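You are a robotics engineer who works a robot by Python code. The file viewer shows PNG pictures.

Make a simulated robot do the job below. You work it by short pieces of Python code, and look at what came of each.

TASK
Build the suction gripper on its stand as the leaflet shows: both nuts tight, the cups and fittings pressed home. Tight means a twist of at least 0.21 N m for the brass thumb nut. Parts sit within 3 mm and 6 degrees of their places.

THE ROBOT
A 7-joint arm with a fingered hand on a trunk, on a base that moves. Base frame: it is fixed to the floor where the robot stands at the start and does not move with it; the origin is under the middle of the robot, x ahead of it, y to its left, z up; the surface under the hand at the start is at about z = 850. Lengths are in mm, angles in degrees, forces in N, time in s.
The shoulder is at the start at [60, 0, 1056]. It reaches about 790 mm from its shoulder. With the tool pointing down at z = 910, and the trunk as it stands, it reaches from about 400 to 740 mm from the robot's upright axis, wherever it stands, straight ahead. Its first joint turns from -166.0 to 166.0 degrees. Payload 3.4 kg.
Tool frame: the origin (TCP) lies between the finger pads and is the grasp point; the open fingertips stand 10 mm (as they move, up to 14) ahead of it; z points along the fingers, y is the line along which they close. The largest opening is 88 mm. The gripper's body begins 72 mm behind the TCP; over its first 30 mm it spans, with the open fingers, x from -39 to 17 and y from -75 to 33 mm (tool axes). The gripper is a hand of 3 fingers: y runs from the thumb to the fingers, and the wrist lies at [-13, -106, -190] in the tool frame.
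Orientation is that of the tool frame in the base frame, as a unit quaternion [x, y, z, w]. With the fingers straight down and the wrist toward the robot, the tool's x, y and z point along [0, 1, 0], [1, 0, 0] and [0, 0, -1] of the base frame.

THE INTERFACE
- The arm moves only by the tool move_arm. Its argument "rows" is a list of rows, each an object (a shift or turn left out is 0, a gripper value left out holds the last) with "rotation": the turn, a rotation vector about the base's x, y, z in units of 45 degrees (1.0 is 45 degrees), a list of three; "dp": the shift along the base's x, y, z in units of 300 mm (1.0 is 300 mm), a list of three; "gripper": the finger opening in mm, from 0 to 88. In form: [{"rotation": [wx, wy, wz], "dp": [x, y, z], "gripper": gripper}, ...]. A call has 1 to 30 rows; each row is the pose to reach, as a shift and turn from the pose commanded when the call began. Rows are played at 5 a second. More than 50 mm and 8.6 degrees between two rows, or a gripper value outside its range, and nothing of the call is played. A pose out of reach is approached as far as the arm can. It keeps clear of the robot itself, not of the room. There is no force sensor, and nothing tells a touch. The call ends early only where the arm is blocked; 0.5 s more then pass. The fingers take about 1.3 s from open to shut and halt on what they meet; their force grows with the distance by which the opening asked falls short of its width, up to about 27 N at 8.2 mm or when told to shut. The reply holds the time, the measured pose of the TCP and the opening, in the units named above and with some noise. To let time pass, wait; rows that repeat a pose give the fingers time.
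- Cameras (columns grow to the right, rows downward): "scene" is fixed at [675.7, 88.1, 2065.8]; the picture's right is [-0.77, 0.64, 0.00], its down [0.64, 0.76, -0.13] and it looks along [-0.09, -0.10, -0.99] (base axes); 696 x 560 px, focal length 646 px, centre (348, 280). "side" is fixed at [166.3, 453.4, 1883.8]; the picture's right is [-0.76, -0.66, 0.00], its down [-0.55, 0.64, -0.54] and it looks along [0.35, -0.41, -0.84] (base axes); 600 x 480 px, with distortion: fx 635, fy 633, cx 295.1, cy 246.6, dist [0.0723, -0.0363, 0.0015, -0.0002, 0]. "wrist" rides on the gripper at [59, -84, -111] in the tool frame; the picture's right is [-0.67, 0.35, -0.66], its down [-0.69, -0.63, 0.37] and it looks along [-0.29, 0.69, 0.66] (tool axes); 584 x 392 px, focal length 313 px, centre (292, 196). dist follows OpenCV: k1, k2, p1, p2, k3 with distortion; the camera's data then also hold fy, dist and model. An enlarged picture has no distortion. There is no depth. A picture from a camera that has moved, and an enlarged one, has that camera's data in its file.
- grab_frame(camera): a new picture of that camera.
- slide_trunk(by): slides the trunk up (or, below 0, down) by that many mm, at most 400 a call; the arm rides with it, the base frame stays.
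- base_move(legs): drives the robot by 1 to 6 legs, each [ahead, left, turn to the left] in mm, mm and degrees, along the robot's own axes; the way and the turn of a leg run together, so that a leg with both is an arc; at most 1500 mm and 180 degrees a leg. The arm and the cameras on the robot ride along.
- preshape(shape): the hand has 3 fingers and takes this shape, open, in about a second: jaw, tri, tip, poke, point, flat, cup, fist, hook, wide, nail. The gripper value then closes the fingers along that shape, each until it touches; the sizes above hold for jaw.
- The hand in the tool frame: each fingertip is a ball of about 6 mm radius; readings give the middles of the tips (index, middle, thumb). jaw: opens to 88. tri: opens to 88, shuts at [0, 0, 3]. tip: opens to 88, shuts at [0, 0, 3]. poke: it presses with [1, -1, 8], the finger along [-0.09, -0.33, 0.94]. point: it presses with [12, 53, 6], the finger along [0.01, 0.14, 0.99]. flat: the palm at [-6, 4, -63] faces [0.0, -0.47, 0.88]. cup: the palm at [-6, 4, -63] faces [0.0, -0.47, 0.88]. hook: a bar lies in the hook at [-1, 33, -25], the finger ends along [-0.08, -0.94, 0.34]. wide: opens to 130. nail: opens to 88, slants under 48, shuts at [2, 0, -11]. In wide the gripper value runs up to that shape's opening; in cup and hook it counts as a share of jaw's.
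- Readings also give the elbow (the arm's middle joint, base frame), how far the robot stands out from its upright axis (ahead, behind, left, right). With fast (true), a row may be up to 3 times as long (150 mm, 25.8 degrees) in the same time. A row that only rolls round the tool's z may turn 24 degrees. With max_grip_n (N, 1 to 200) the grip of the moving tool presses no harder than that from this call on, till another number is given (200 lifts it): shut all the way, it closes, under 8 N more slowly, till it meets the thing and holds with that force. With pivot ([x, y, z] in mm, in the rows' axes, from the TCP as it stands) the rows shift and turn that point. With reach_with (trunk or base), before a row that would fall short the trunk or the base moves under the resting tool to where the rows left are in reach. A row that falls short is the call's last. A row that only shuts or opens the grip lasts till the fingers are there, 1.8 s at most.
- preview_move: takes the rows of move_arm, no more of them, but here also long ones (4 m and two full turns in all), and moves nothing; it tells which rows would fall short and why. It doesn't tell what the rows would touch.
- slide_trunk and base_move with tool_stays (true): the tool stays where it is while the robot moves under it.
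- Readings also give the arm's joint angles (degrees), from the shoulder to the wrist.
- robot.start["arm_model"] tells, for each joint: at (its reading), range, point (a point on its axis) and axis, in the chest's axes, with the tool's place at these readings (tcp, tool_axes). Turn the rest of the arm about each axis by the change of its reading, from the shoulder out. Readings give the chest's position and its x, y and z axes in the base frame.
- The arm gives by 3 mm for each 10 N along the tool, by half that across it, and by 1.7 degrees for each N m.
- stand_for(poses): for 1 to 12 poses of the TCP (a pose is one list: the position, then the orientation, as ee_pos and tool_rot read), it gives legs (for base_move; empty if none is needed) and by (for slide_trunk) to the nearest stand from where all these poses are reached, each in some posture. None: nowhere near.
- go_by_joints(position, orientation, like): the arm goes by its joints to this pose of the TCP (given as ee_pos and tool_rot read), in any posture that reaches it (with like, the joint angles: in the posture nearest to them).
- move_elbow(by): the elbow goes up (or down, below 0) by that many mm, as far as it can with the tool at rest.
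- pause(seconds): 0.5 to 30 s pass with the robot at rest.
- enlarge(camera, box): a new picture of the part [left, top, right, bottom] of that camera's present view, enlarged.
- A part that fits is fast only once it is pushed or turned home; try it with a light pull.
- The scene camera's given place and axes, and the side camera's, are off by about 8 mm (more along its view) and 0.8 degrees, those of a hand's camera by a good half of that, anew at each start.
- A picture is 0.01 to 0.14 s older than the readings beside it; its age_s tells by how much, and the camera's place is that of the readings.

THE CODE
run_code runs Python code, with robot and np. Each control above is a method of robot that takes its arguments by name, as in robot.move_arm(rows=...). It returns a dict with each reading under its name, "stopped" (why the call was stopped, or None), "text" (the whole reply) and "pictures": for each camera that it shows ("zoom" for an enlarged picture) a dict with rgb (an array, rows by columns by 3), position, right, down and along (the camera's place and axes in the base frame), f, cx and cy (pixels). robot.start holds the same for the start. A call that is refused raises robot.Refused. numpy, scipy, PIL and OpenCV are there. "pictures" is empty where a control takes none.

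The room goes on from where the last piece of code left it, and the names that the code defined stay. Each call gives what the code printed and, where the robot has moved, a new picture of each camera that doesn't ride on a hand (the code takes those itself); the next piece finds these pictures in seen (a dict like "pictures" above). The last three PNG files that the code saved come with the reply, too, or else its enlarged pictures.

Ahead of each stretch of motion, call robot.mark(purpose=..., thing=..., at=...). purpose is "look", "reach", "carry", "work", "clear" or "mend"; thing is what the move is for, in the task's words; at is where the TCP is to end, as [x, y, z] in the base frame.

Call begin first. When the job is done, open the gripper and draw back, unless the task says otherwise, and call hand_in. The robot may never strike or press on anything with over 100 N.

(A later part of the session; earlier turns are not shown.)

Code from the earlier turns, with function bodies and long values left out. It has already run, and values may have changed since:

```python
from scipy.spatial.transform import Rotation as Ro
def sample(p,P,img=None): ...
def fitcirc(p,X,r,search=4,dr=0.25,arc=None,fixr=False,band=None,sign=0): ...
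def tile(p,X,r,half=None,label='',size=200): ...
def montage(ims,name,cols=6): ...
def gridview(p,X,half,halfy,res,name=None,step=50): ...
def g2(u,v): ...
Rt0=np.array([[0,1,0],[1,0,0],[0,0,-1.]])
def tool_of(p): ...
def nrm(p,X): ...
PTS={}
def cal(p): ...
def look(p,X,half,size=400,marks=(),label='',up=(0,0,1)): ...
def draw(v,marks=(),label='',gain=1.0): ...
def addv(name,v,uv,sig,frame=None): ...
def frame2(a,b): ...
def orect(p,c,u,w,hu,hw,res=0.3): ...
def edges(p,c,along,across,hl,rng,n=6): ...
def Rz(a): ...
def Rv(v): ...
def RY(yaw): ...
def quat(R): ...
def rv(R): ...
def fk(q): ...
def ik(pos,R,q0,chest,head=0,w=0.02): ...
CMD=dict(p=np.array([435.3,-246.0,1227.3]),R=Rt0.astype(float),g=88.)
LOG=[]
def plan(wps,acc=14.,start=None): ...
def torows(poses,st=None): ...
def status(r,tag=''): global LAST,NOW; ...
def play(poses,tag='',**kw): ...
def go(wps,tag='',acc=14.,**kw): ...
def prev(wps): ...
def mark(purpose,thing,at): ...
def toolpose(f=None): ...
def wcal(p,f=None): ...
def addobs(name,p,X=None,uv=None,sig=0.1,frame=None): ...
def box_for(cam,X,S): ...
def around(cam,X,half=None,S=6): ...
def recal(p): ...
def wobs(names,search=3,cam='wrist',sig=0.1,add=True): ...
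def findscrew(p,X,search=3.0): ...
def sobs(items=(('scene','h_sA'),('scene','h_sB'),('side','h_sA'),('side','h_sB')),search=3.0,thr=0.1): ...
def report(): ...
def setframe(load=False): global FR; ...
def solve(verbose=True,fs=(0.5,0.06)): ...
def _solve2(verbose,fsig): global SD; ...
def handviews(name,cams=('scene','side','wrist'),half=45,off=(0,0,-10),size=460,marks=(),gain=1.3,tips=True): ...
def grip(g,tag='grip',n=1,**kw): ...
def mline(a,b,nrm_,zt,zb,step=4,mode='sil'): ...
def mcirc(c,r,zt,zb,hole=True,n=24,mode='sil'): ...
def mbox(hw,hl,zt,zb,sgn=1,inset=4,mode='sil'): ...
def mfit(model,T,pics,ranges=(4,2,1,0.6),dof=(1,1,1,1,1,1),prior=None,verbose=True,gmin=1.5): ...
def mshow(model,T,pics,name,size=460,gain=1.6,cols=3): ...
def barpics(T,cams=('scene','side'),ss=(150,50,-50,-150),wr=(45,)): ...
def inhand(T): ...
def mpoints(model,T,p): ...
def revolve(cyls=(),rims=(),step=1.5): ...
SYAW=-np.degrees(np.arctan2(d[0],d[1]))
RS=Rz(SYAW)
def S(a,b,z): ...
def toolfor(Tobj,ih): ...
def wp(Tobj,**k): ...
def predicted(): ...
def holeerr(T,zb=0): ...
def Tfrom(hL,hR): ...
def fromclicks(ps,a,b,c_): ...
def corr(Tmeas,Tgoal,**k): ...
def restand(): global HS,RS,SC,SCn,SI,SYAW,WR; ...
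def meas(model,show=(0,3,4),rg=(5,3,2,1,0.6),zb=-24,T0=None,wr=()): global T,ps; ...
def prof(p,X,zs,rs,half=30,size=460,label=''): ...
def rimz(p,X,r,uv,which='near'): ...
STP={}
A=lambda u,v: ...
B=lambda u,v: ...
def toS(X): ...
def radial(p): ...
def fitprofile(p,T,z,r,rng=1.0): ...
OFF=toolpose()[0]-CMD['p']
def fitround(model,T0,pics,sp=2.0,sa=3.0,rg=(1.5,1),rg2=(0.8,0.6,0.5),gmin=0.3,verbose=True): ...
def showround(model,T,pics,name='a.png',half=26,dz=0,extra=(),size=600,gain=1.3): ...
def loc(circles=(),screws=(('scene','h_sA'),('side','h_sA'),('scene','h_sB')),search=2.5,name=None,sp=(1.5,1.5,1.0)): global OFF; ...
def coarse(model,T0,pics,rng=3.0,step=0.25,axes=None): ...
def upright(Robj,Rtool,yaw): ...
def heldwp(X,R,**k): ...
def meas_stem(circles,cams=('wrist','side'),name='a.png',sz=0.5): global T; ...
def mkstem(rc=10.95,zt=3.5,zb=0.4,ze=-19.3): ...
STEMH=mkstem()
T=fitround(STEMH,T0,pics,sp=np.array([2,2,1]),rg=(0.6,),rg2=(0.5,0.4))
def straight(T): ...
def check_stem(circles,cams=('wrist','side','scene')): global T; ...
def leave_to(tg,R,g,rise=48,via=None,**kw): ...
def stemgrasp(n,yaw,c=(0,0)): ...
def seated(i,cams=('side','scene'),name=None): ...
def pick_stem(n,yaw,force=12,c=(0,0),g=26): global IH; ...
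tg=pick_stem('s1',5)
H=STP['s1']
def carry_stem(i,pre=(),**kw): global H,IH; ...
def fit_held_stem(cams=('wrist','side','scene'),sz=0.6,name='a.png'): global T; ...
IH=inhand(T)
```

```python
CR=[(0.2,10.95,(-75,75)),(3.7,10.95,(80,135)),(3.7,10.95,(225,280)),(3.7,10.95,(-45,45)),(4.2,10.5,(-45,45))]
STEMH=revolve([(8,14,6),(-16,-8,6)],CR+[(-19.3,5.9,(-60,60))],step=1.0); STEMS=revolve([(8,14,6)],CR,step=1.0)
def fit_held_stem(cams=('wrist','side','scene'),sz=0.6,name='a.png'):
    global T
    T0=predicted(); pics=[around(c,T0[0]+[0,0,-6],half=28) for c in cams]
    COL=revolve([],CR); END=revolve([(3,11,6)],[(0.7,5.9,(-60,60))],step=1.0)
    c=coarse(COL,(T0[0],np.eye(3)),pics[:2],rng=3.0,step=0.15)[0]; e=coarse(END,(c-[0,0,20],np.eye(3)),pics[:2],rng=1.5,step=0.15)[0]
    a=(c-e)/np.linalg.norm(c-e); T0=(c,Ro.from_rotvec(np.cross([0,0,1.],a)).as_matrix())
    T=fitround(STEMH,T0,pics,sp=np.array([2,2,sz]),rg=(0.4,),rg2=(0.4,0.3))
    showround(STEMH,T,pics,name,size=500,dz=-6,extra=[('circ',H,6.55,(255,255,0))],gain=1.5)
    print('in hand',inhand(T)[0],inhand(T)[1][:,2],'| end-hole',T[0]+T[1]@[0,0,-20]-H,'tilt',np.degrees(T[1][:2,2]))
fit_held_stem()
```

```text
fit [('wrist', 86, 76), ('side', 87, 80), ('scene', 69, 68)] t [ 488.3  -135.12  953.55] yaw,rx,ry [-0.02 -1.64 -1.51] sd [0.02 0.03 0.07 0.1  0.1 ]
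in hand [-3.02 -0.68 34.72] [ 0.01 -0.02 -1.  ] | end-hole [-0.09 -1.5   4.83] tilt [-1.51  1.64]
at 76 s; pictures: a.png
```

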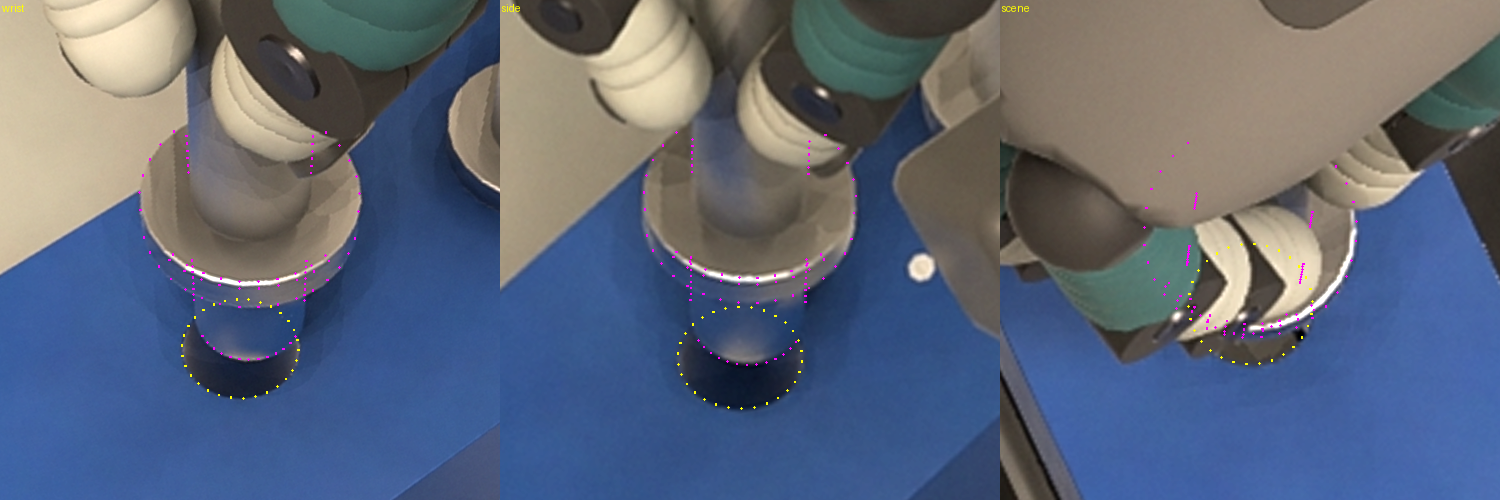

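```python
def insert_stem():
    global IH
    IH=inhand(T); Ru=straight(T)
    go([corr(T,(H+[0,0,22],Ru),v=2,r=0.5),corr(T,(H+[0,0,14],Ru),v=3,r=0.5),corr(T,(H+[0,0,0.0],Ru),v=6)],'insert',acc=3)
def check_stem(circles,cams=('wrist','side')):
    global T
    loc(circles); T0=predicted()
    pics=[around(c,T0[0]+[0,0,3],half=28) for c in cams]
    T0=coarse(STEMS,(H+[0,0,0.2],np.eye(3)),pics[:2],rng=1.0)
    T=fitround(STEMS,T0,pics,sp=np.array([2,2,1]),rg=(0.8,),rg2=(0.5,0.4))
    showround(STEMS,T,pics,'a.png',size=400,dz=3,gain=1.5)
    print('in hand',inhand(T)[0],'| collar-hole',T[0]-H,'tilt',np.degrees(T[1][:2,2]))
insert_stem(); check_stem(['c4'])
```

```text
insert t 78.6 stop None | tool [ 490.65 -133.    965.36] ee-tool [ 0.75 -0.4  -1.56] tool-cmd [-0.34 -1.11  2.43] [-0.18  0.07  0.06] | w 3.5 [[7.2, 3.3, 3.8], [-7.0, 9.2, 3.3], [-0.5, -9.9, 2.3]] | q [18.8, -14.5, -14.8, 121.2, 13.1, 39.9, -28.1] chest [104.8, 40.8, 954.9]
    ["joints allow a turn about the tool's z of: [160.0, -130.0]"]
loc off [-0.18 -0.11  1.79] n 4 res [0.06, 0.15, 0.2, 0.17] sd [0.14 0.12 0.32]
  fit [('wrist', 54, 49), ('side', 55, 49)] t [ 489.37 -134.86  928.72] yaw,rx,ry [-0.   -0.27 -0.21] sd [0.12 0.17 0.27 0.41 0.33]
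in hand [-3.21  0.1  35.99] | collar-hole [ 0.46 -0.66 -0.01] tilt [-0.21  0.27]
at 79 s; pictures: scene, side, a.png
```

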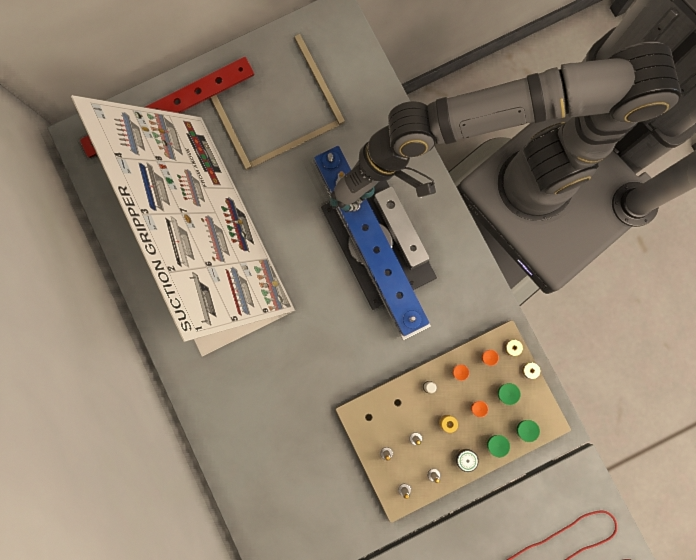

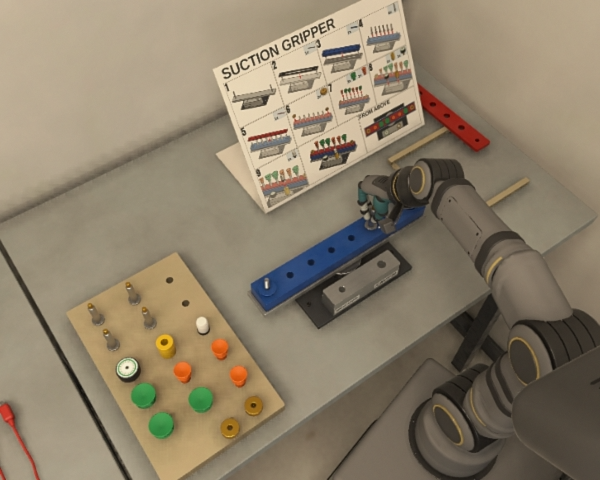

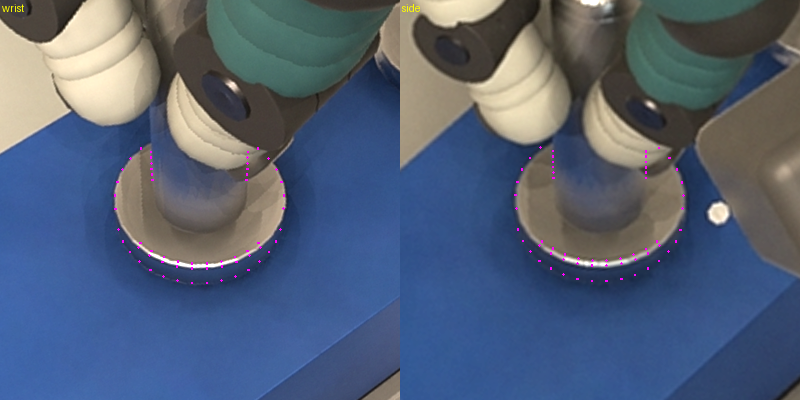

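```python
def next_stem(n,i,yaw,force=8):
    global IH,OFF,H
    mark('clear','stem',CMD['p']+[0,0,50]); grip(28,'open')
    OFF=np.array([-0.1,-0.2,0.4]); tg,R=stemgrasp(n,yaw,(-1.2,-0.3)); tg=tg-OFF
    mark('reach','stem',tg); p0=CMD['p'].copy()
    wps=[dict(p=p0+[0,0,52],v=24,r=16),dict(p=tg+[-12,-30,75],R=R,r=35),dict(p=tg+[0,0,36],v=30,r=14),dict(p=tg,v=16)]
    go(wps,'to stem')
    if np.linalg.norm(LOG[-1]['ee']-CMD['p'])>6 or LAST['stopped']: raise RuntimeError('off')
    grip(0,max_grip_n=force)
    IH=(np.array([-2.3,-0.3,35.]),R.T); H=PTS['c%d'%i]; mark('carry','stem',H+[0,0,35])
    Rp=RY(SYAW); b=toS(H)[1]
    wps=[dict(p=tg+[0,0,26],v=10,r=3),dict(p=tg+[-2,-2,55],v=24,r=22),heldwp(S(85,max(225,b+130),975),RY(0),r=45),heldwp(H+RS@[14,20,44],Rp,r=30),heldwp(H+[0,0,25],Rp,v=20)]
    go(wps,'over',acc=12)
    loc(['c%d'%k for k in (i-1,i-2) if k>=1]+[(H,6.55,None)],name='b.png'); fit_held_stem()
def insert_stem(bias=(-0.3,0.4,0)):
    global IH
    IH=inhand(T); Ru=straight(T); G=H+np.array(bias)
    go([corr(T,(G+[0,0,22],Ru),v=2,r=0.5),corr(T,(G+[0,0,14],Ru),v=3,r=0.5),corr(T,(G+[0,0,0.0],Ru),v=6)],'insert',acc=3)
next_stem('s5',4,10)
```

```text
open t 80.0 stop None | tool [ 490.52 -133.03  965.26] ee-tool [ 0.78 -0.47 -1.46] tool-cmd [-0.47 -1.15  2.34] [-0.2   0.09  0.06] | w 26.7 [[6.8, 18.6, 3.7], [-7.0, 20.1, 3.4], [-0.1, -20.4, 2.6]] | q [18.8, -14.5, -14.8, 121.2, 13.1, 39.9, -28.1] chest [104.7, 40.8, 954.9]
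    ["joints allow a turn about the tool's z of: [160.0, -130.0]"]
to stem t 84.1 stop None | tool [670.55 253.36 910.88] ee-tool [ 0.85 -1.56 -1.78] tool-cmd [-0.36  0.03  2.01] [0.05 0.05 0.12] | w 27.1 [[6.8, 18.6, 3.7], [-7.0, 20.1, 3.4], [-0.1, -20.4, 2.6]] | q [-11.3, 25.4, 16.6, 86.0, -27.0, 35.8, 31.5] chest [105.2, 41.3, 954.9]
    ["joints allow a turn about the tool's z of: [80.0, -90.0]"]
grip t 85.9 stop None | tool [670.53 253.23 910.87] ee-tool [ 0.87 -1.63 -1.77] tool-cmd [-0.38 -0.11  2.01] [0.05 0.05 0.09] | w 3.5 [[5.3, 0.8, 2.0], [-7.2, 10.2, 3.0], [0.8, -9.7, 2.2]] | q [-11.3, 25.4, 16.6, 86.0, -27.0, 35.8, 31.6] chest [105.3, 41.3, 954.9]
    ["joints allow a turn about the tool's z of: [80.0, -90.0]"]
over t 89.8 stop None | tool [500.22 -88.48 989.14] ee-tool [ 0.28 -0.92 -0.04] tool-cmd [-0.28 -0.38  0.82] [-0.23 -0.11  0.01] | w 4.9 [[5.7, 0.5, 1.5], [-7.6, 8.6, 3.0], [0.1, -7.5, 1.7]] | q [17.7, -19.5, -7.4, 121.7, 6.9, 41.3, -15.6] chest [104.7, 40.9, 954.9]
    ["joints allow a turn about the tool's z of: [140.0, -130.0]"]
loc off [-0.61  0.37  0.88] n 6 res [0.02, 0.05, 0.09, 0.26, 0.19, 0.21] sd [0.1  0.07 0.22]
  fit [('wrist', 84, 82), ('side', 85, 80), ('scene', 51, 48)] t [498.61 -91.3  954.09] yaw,rx,ry [ 0.01 -1.04  0.97] sd [0.03 0.04 0.08 0.09 0.09]
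in hand [-3.65 -0.5  35.12] [ 0.02  0.01 -1.  ] | end-hole [-1.3  -1.2   5.38] tilt [0.97 1.04]
at 90 s; pictures: scene, side, b.png, a.png
```

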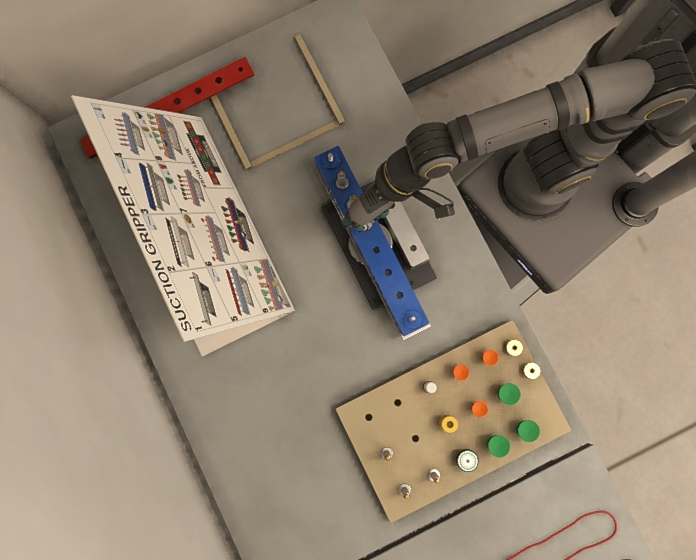

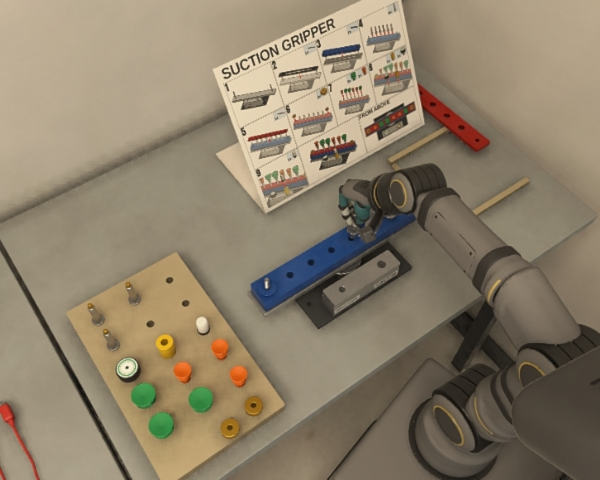

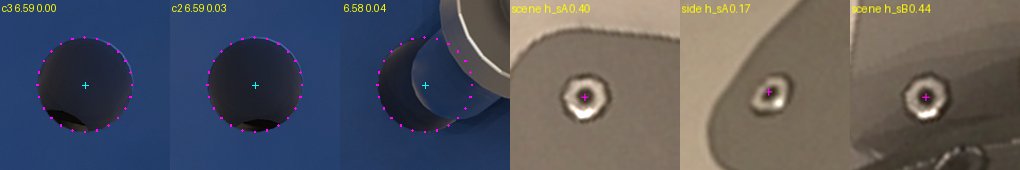

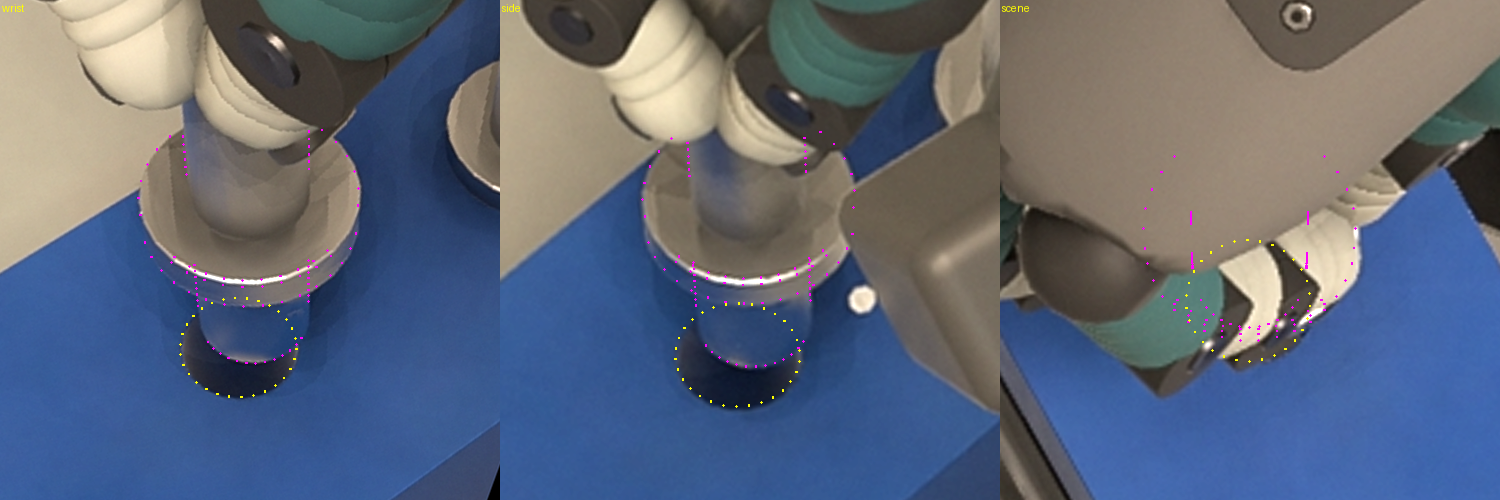

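```python
insert_stem(); check_stem(['c3'])
```

```text
insert t 92.2 stop None | tool [500.75 -89.01 965.07] ee-tool [ 0.85  0.41 -1.17] tool-cmd [ 0.16 -1.53  2.04] [-0.27 -0.11  0.12] | w 4.9 [[5.7, 0.5, 1.5], [-7.6, 8.6, 3.0], [0.1, -7.5, 1.7]] | q [16.6, -18.9, -9.4, 126.0, 9.6, 36.1, -18.4] chest [104.7, 40.8, 954.9]
    ["joints allow a turn about the tool's z of: [160.0, -140.0]"]
loc off [-0.66 -0.75  1.82] n 4 res [0.06, 0.21, 0.1, 0.2] sd [0.15 0.12 0.3 ]
  fit [('wrist', 56, 46), ('side', 57, 53)] t [499.04 -90.94 930.15] yaw,rx,ry [ 0.    0.52 -0.27] sd [0.12 0.17 0.27 0.44 0.33]
in hand [-3.44 -0.74 34.64] | collar-hole [-0.53 -0.47  1.43] tilt [-0.27 -0.52]
at 92 s; pictures: scene, side, a.png
```

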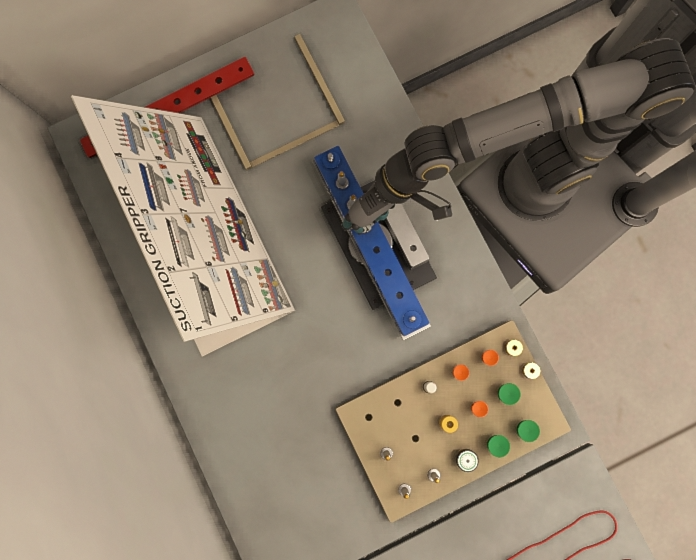

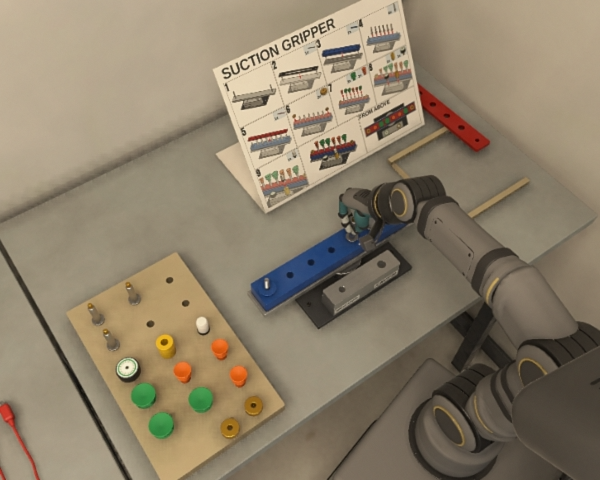

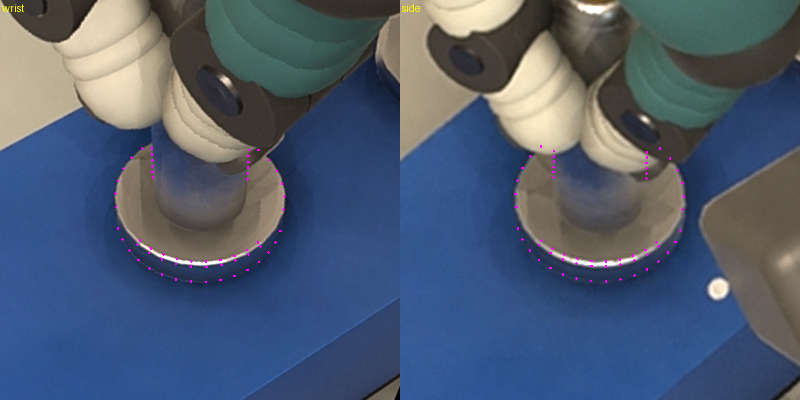

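```python
_fh=fit_held_stem
def fit_held_stem(cams=('wrist','side'),sz=0.4,name='a.png'): _fh(cams,sz,name)
def insert_stem(bias=(-0.1,0.5,0)):
    global IH
    IH=inhand(T); Ru=straight(T); G=H+np.array(bias)
    go([corr(T,(G+[0,0,22],Ru),v=2,r=0.5),corr(T,(G+[0,0,14],Ru),v=3,r=0.5),corr(T,(G+[0,0,-1.0],Ru),v=6)],'insert',acc=3)
next_stem('s2',3,10)
```

```text
open t 93.6 stop None | tool [500.05 -88.36 962.26] ee-tool [ 0.55 -2.54  0.74] tool-cmd [-0.54 -0.87 -0.77] [-0.25 -0.04  0.14] | w 27.7 [[6.9, 18.5, 3.3], [-8.7, 19.9, 3.2], [-0.8, -20.2, 2.6]] | q [16.6, -18.8, -9.5, 126.1, 9.6, 35.9, -18.5] chest [104.7, 40.8, 954.9]
    ["joints allow a turn about the tool's z of: [160.0, -140.0]"]
to stem t 97.4 stop None | tool [727.25 238.72 911.5 ] ee-tool [ 0.25 -0.12 -2.  ] tool-cmd [-0.06 -0.79  2.99] [ 0.22 -0.04  0.  ] | w 28.0 [[6.9, 18.5, 3.3], [-8.7, 19.9, 3.2], [-0.8, -20.2, 2.6]] | q [-11.5, 36.3, 13.2, 69.1, -21.0, 39.8, 21.7] chest [105.4, 41.3, 954.9]
    ["joints allow a turn about the tool's z of: [60.0, -60.0]"]
grip t 99.1 stop None | tool [727.23 238.63 911.48] ee-tool [ 0.27 -0.03 -2.08] tool-cmd [-0.08 -0.88  2.97] [ 0.22 -0.03  0.01] | w 8.0 [[7.2, 4.5, 1.7], [-7.5, 8.3, 3.0], [0.3, -9.5, 1.8]] | q [-11.5, 36.3, 13.2, 69.1, -21.0, 39.8, 21.6] chest [105.4, 41.3, 954.9]
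    ["joints allow a turn about the tool's z of: [60.0, -60.0]"]
over t 103.0 stop None | tool [510.6  -46.04 990.33] ee-tool [ 0.7  -1.86 -0.53] tool-cmd [-0.56 -1.69  2.02] [-0.13  0.05  0.14] | w 4.8 [[7.2, 2.8, 2.2], [-7.5, 8.3, 3.0], [0.0, -9.2, 1.7]] | q [9.5, -20.7, -6.1, 122.6, -1.4, 41.1, -1.6] chest [104.7, 40.9, 954.9]
    ["joints allow a turn about the tool's z of: [130.0, -130.0]"]
loc off [-1.1  -1.27  1.46] n 6 res [0.02, 0.04, 0.04, 0.22, 0.2, 0.2] sd [0.1  0.07 0.22]
  fit [('wrist', 82, 82), ('side', 67, 66)] t [508.66 -48.58 954.73] yaw,rx,ry [-0.01 -1.77 -0.55] sd [0.09 0.12 0.25 0.09 0.11]
in hand [-3.11 -0.65 35.05] [ 0.03 -0.02 -1.  ] | end-hole [-1.37 -2.48  6.03] tilt [-0.55  1.77]
at 103 s; pictures: scene, side, b.png, a.png
```

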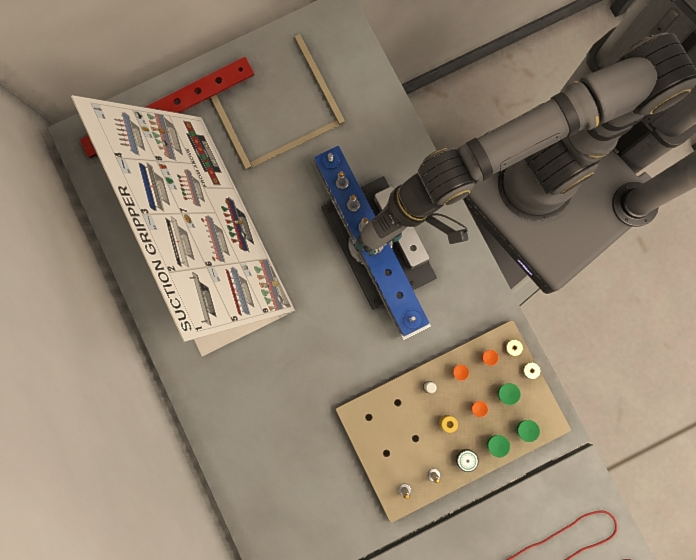

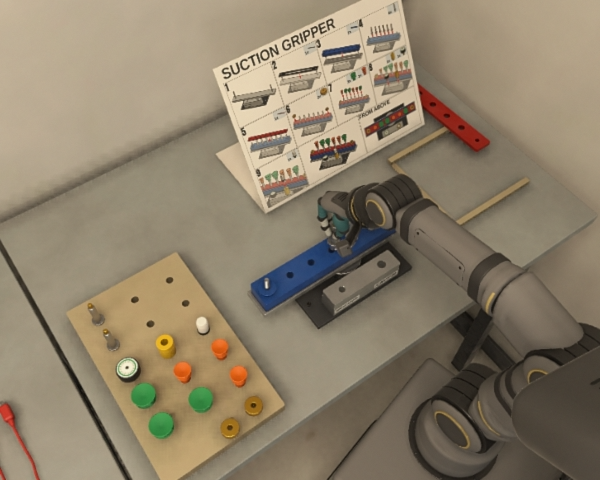

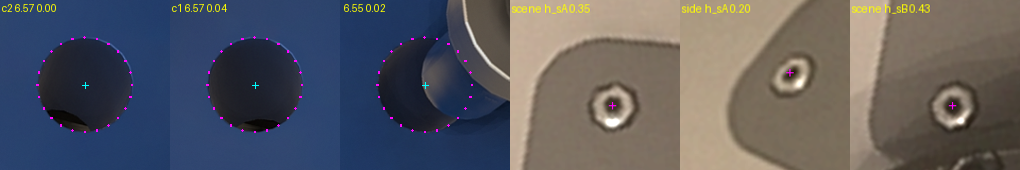

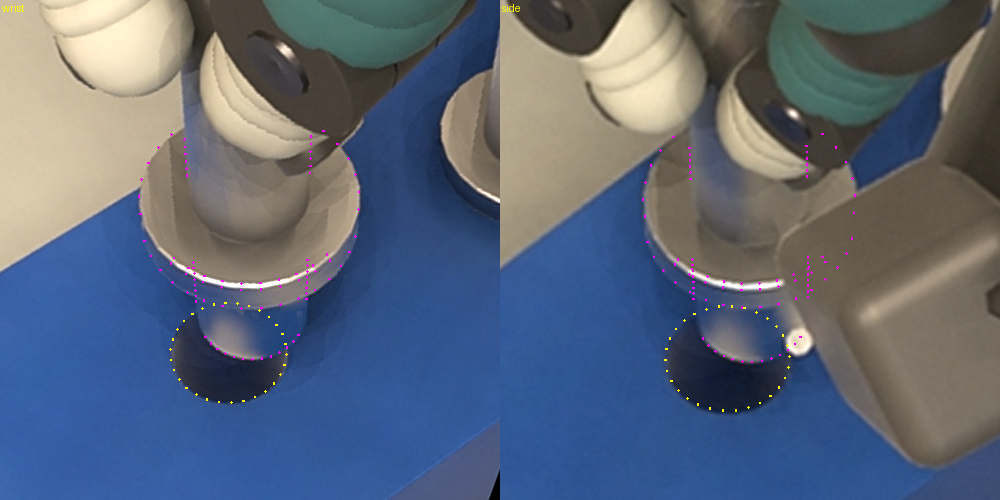

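```python
IH=inhand(T); go([corr(T,(H+[0,0,22],straight(T)),v=3)],'trim',acc=3)
loc(['c2','c1']); fit_held_stem()
```

```text
trim t 104.3 stop None | tool [512.67 -45.44 985.25] ee-tool [0.23 0.94 0.65] tool-cmd [-0.37 -1.91  0.88] [-0.07 -0.03  0.06] | w 7.3 [[5.2, 4.2, 2.0], [-8.0, 8.5, 3.2], [-1.0, -10.0, 2.3]] | q [8.7, -19.4, -7.5, 122.1, 0.8, 41.2, -2.8] chest [104.8, 40.9, 954.9]
    ["joints allow a turn about the tool's z of: [140.0, -130.0]"]
loc off [-0.36 -0.48  0.65] n 5 res [0.03, 0.04, 0.17, 0.09, 0.18] sd [0.12 0.07 0.27]
  fit [('wrist', 83, 82), ('side', 83, 80)] t [510.47 -47.25 949.23] yaw,rx,ry [ 0.   -0.66  0.85] sd [0.1  0.12 0.25 0.1  0.1 ]
in hand [-4.62 -0.82 35.7 ] [ 0.04 -0.   -1.  ] | end-hole [-0.05 -0.76  0.52] tilt [0.85 0.66]
at 104 s; pictures: scene, side, a.png
```

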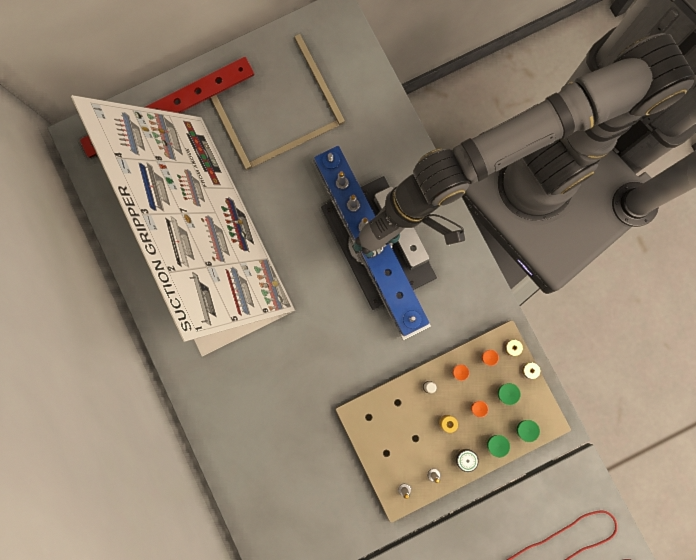

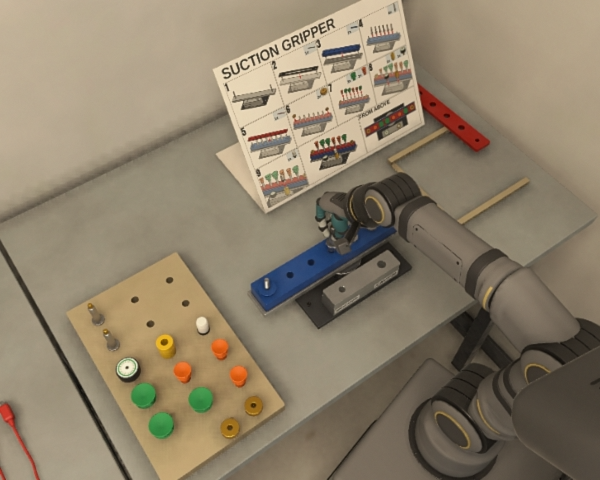

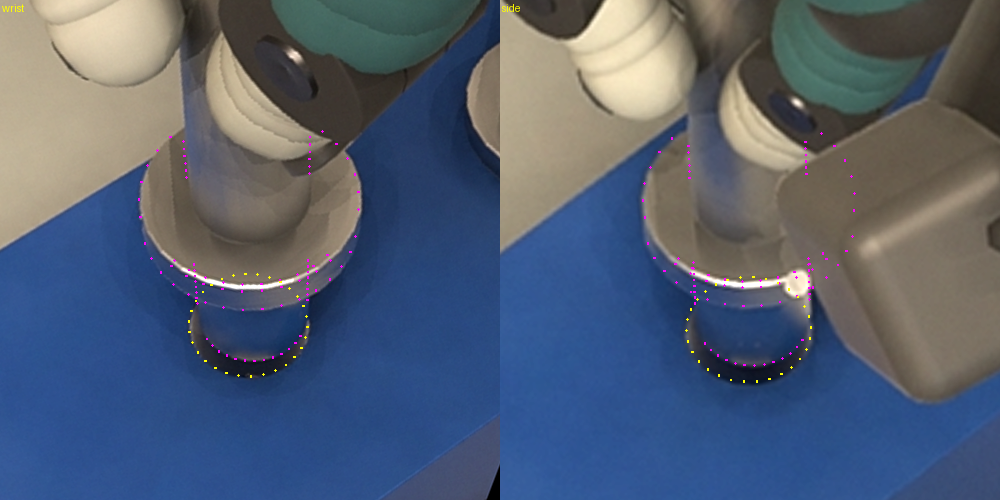

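```python
IH=inhand(T); Ru=straight(T); G=H+[0,0.1,0]
go([corr(T,(G+[0,0,20.3],Ru),v=1.5,r=0.2),corr(T,(G+[0,0,14],Ru),v=3,r=0.5),corr(T,(G+[0,0,-0.7],Ru),v=6)],'insert',acc=3); check_stem(['c2'])
```

```text
insert t 106.7 stop None | tool [510.97 -44.84 964.45] ee-tool [1.93 0.44 0.95] tool-cmd [-1.3  -1.53  1.22] [0.02 0.18 0.24] | w 4.9 [[6.5, 1.7, 2.0], [-6.4, 7.8, 2.2], [-0.2, -10.0, 1.6]] | q [8.3, -19.4, -8.4, 126.1, 2.1, 36.8, -4.0] chest [104.8, 40.9, 954.9]
    ["joints allow a turn about the tool's z of: [150.0, -150.0]"]
loc off [-0.81  0.1   1.96] n 4 res [0.09, 0.22, 0.29, 0.32] sd [0.15 0.12 0.33]
  fit [('wrist', 54, 48), ('side', 53, 49)] t [509.68 -45.97 929.69] yaw,rx,ry [-0.   -0.29 -0.98] sd [0.14 0.19 0.35 0.48 0.34]
in hand [-4.59 -0.79 35.35] | collar-hole [-0.54  0.75  0.98] tilt [-0.98  0.29]
at 107 s; pictures: scene, side, a.png
```

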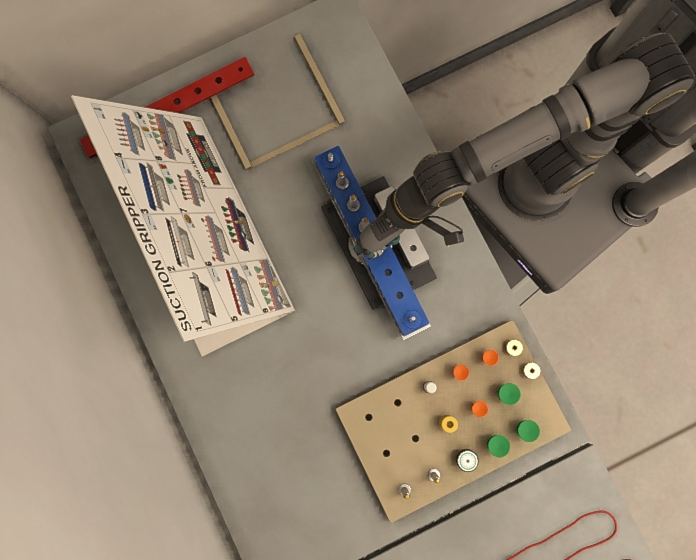

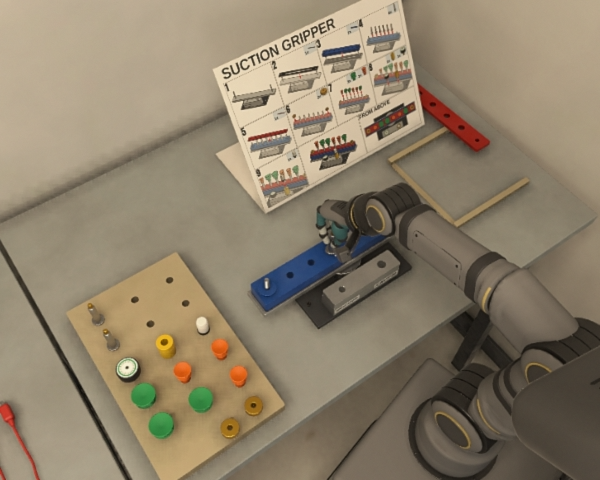

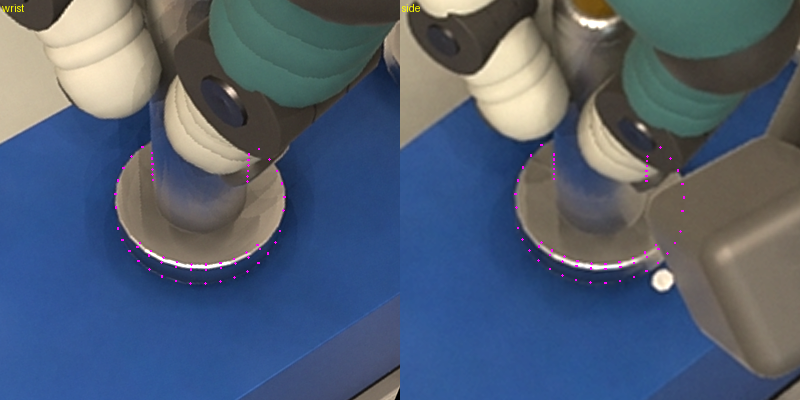

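```python
def next_stem(n,i,yaw,force=8):
    global IH,OFF,H
    mark('clear','stem',CMD['p']+[0,0,50]); grip(28,'open')
    OFF=np.array([-0.1,-0.2,0.6]); tg,R=stemgrasp(n,yaw,(-1.2,-0.3)); tg=tg-OFF
    mark('reach','stem',tg); p0=CMD['p'].copy()
    wps=[dict(p=p0+[0,0,52],v=24,r=16),dict(p=tg+[-12,-30,75],R=R,r=35),dict(p=tg+[0,0,36],v=30,r=14),dict(p=tg,v=16)]
    go(wps,'to stem')
    if np.linalg.norm(LOG[-1]['ee']-CMD['p'])>6 or LAST['stopped']: raise RuntimeError('off')
    grip(0,max_grip_n=force)
    IH=(np.array([-3.4,-0.6,35.]),R.T); H=PTS['c%d'%i]; mark('carry','stem',H+[0,0,35])
    Rp=RY(SYAW); b=toS(H)[1]; OFF=np.array([-0.7,-0.3,0.8])
    wps=[dict(p=tg+[0,0,26],v=10,r=3),dict(p=tg+[-3,-3,52],v=24,r=22),heldwp(S(85,max(225,b+130),975),RY(0),r=45),heldwp(H+RS@[18,14,44],Rp,r=26),heldwp(H+[0,0,25],Rp,v=20)]
    go(wps,'over',acc=12)
    loc(['c%d'%k for k in (i-1,i-2) if k>=1]+[(H,6.55,None)],name='b.png'); fit_held_stem()
next_stem('s6',2,16)
```

```text
open t 108.1 stop None | tool [510.95 -44.84 964.54] ee-tool [1.95 0.44 0.96] tool-cmd [-1.31 -1.53  1.31] [0.02 0.18 0.23] | w 27.0 [[8.5, 18.8, 3.6], [-6.4, 19.5, 2.7], [0.1, -20.8, 1.9]] | q [8.3, -19.4, -8.4, 126.1, 2.1, 36.8, -4.0] chest [104.7, 40.9, 954.9]
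    ["joints allow a turn about the tool's z of: [150.0, -150.0]"]
to stem t 112.5 stop None | tool [687.53 321.01 909.68] ee-tool [ 0.37  0.59 -0.28] tool-cmd [ 0.14 -0.28  0.93] [0.09 0.04 0.18] | w 27.1 [[8.5, 18.8, 3.6], [-6.4, 19.5, 2.7], [0.1, -20.8, 1.9]] | q [-19.8, 35.8, 14.6, 70.3, -25.1, 40.5, 27.1] chest [105.3, 41.4, 954.9]
    ["joints allow a turn about the tool's z of: [60.0, -70.0]"]
grip t 114.3 stop None | tool [687.54 321.12 909.49] ee-tool [ 0.36  0.58 -0.29] tool-cmd [ 0.15 -0.17  0.74] [0.09 0.04 0.18] | w 5.0 [[6.3, 2.2, 3.3], [-8.6, 8.8, 3.3], [1.8, -9.7, 1.8]] | q [-19.8, 35.7, 14.6, 70.4, -25.1, 40.4, 27.2] chest [105.3, 41.4, 954.9]
    ["joints allow a turn about the tool's z of: [60.0, -70.0]"]
over t 118.3 stop None | tool [522.02  -0.91 990.47] ee-tool [ 0.38 -0.49 -0.77] tool-cmd [-0.95 -1.41  2.57] [-0.02 -0.12  0.06] | w 2.5 [[6.9, 0.6, 2.6], [-7.6, 8.7, 3.6], [0.3, -8.7, 2.0]] | q [9.2, -20.2, 2.1, 122.4, -5.0, 41.0, 9.3] chest [104.8, 41.0, 955.2]
    ["joints allow a turn about the tool's z of: [130.0, -140.0]"]
loc off [-1.4  -0.76  2.1 ] n 5 res [0.09, 0.07, 0.54, 0.43, 0.53] sd [0.13 0.13 0.32]
  fit [('wrist', 87, 85), ('side', 52, 49)] t [520.2   -3.57 955.28] yaw,rx,ry [ 0.   -1.13  0.22] sd [0.11 0.13 0.28 0.12 0.13]
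in hand [-3.54 -0.62 34.72] [ 0.02  0.   -1.  ] | end-hole [-0.76 -1.    6.58] tilt [0.22 1.13]
at 118 s; pictures: scene, side, b.png, a.png
```

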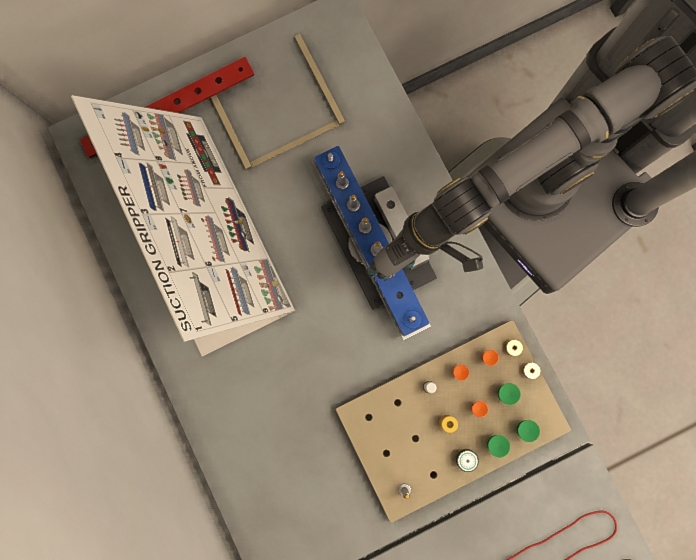

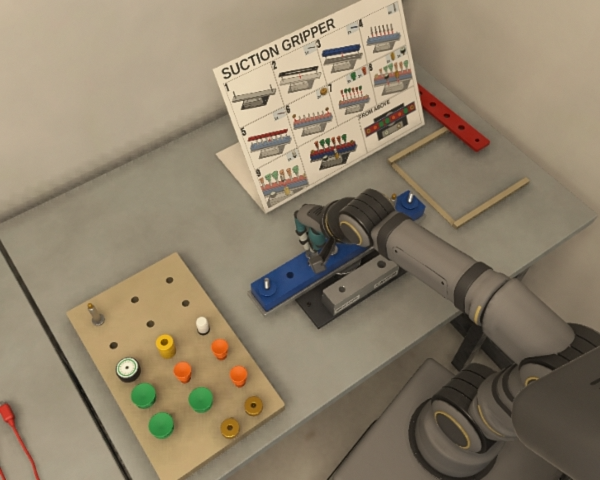

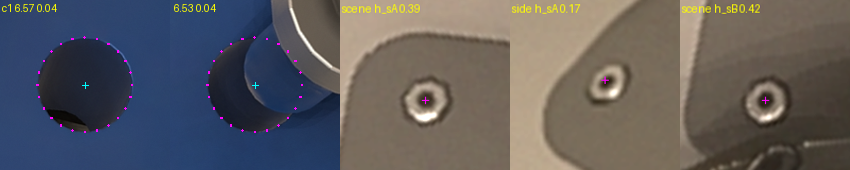

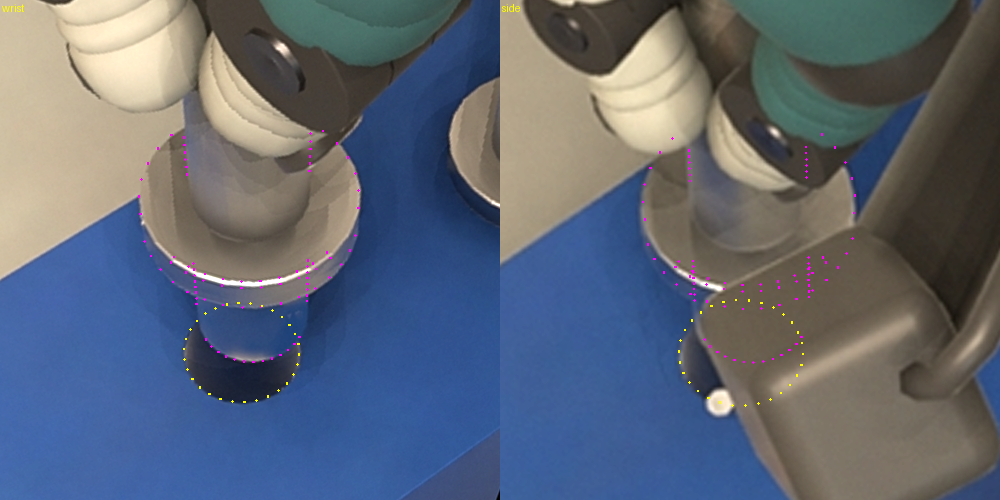

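```python
insert_stem(bias=(0,0.1,0)); check_stem(['c1'])
```

```text
insert t 120.6 stop None | tool [522.39  -1.58 965.28] ee-tool [ 1.31 -0.12 -2.08] tool-cmd [-1.13 -2.15  4.87] [-0.2  -0.05  0.04] | w 2.8 [[7.1, 2.1, 2.7], [-6.2, 7.8, 3.3], [-0.5, -10.2, 1.8]] | q [9.0, -18.8, 1.4, 126.2, -4.1, 35.7, 9.0] chest [105.0, 39.7, 954.5]
    ["joints allow a turn about the tool's z of: [140.0, -160.0]"]
loc off [-0.45 -0.49  3.04] n 4 res [0.06, 0.13, 0.27, 0.2] sd [0.15 0.12 0.32]
  fit [('wrist', 57, 43), ('side', 41, 34)] t [521.53  -2.8  929.11] yaw,rx,ry [-0.01 -1.27 -1.  ] sd [0.21 0.25 0.46 0.58 0.46]
in hand [-3.73 -0.84 34.29] | collar-hole [0.65 0.16 0.41] tilt [-1.    1.27]
at 121 s; pictures: scene, side, a.png
```

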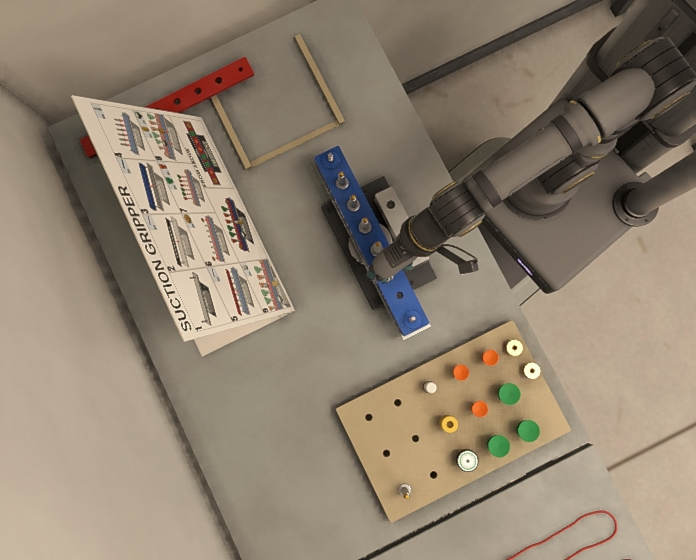

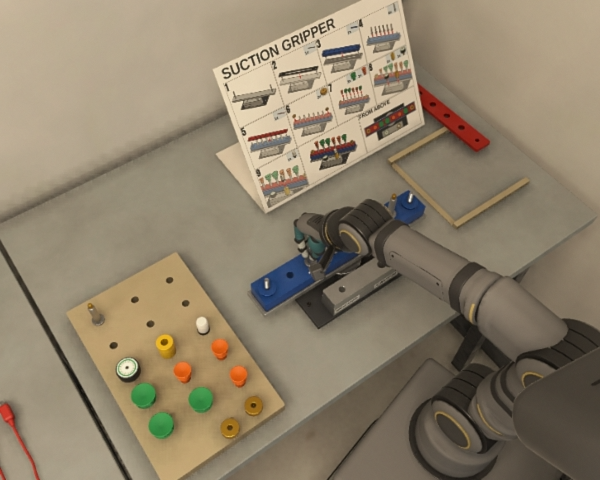

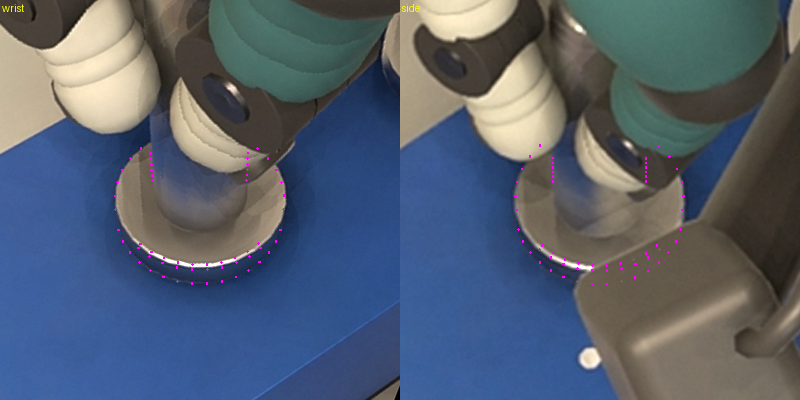

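```python
tg,R=stemgrasp('s3',16,(-1.2,-0.3)); p0=CMD['p'].copy()
ps_=plan([dict(p=p0+[0,0,52],v=24,r=16),dict(p=tg+[-12,-30,75],R=R,r=35),dict(p=tg+[0,0,36],v=30,r=14),dict(p=tg,v=16)])
txt=robot.preview_move(rows=torows(ps_))['text'].split('\n')[0]; print(len(ps_),txt)
if 'every row' in txt: next_stem('s3',1,16)
```

```text
17 every row is in reach
open t 122.0 stop None | tool [522.94  -0.85 961.61] ee-tool [ 1.26 -2.05  0.39] tool-cmd [-0.58 -1.42  1.2 ] [-0.06  0.11  0.09] | w 26.0 [[6.9, 19.3, 3.2], [-6.9, 20.1, 3.0], [-0.2, -21.0, 3.3]] | q [8.9, -18.6, 1.3, 126.4, -4.0, 35.6, 8.9] chest [105.5, 39.5, 954.4]
    ["joints allow a turn about the tool's z of: [140.0, -160.0]"]
to stem t 126.0 stop None | tool [744.1  308.19 908.59] ee-tool [ 0.8  -0.59 -0.59] tool-cmd [0.37 0.66 0.19] [ 0.17  0.01 -0.16] | w 26.3 [[6.9, 19.3, 3.2], [-6.9, 20.1, 3.0], [-0.2, -21.0, 3.3]] | q [-18.1, 49.6, 15.5, 48.1, -22.7, 47.9, 18.6] chest [104.9, 41.1, 955.3]
    ["joints allow a turn about the tool's z of: [30.0, -40.0]"]
grip t 127.4 stop None | tool [744.03 308.36 908.79] ee-tool [ 0.87 -0.56 -0.59] tool-cmd [0.29 0.82 0.39] [ 0.18  0.   -0.13] | w 2.6 [[7.3, 3.0, 1.8], [-8.1, 10.2, 4.2], [0.8, -7.4, 3.6]] | q [-18.1, 49.6, 15.5, 48.0, -22.7, 47.9, 18.6] chest [104.9, 41.1, 955.3]
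    ["joints allow a turn about the tool's z of: [30.0, -40.0]"]
over t 131.1 stop None | tool [531.99  43.5  989.57] ee-tool [ 1.51 -0.6  -0.57] tool-cmd [-1.63 -0.75  1.68] [ 0.19 -0.19  0.24] | w 2.1 [[7.2, 4.4, 2.5], [-8.1, 8.9, 4.2], [-0.3, -8.4, 2.7]] | q [2.2, -18.0, 4.3, 120.7, -12.0, 41.8, 22.3] chest [103.7, 40.3, 955.3]
    ["joints allow a turn about the tool's z of: [120.0, -150.0]"]
loc off [-0.82 -0.2   1.33] n 4 res [0.07, 0.28, 0.13, 0.25] sd [0.13 0.16 0.33]
  fit [('wrist', 85, 85), ('side', 74, 72)] t [531.95  38.9  955.04] yaw,rx,ry [-0.03 -1.71 -1.68] sd [0.1  0.12 0.28 0.11 0.12]
in hand [-5.34  0.3  34.16] [ 0.03 -0.03 -1.  ] | end-hole [ 1.01 -2.48  6.37] tilt [-1.68  1.71]
at 131 s; pictures: scene, side, b.png, a.png
```

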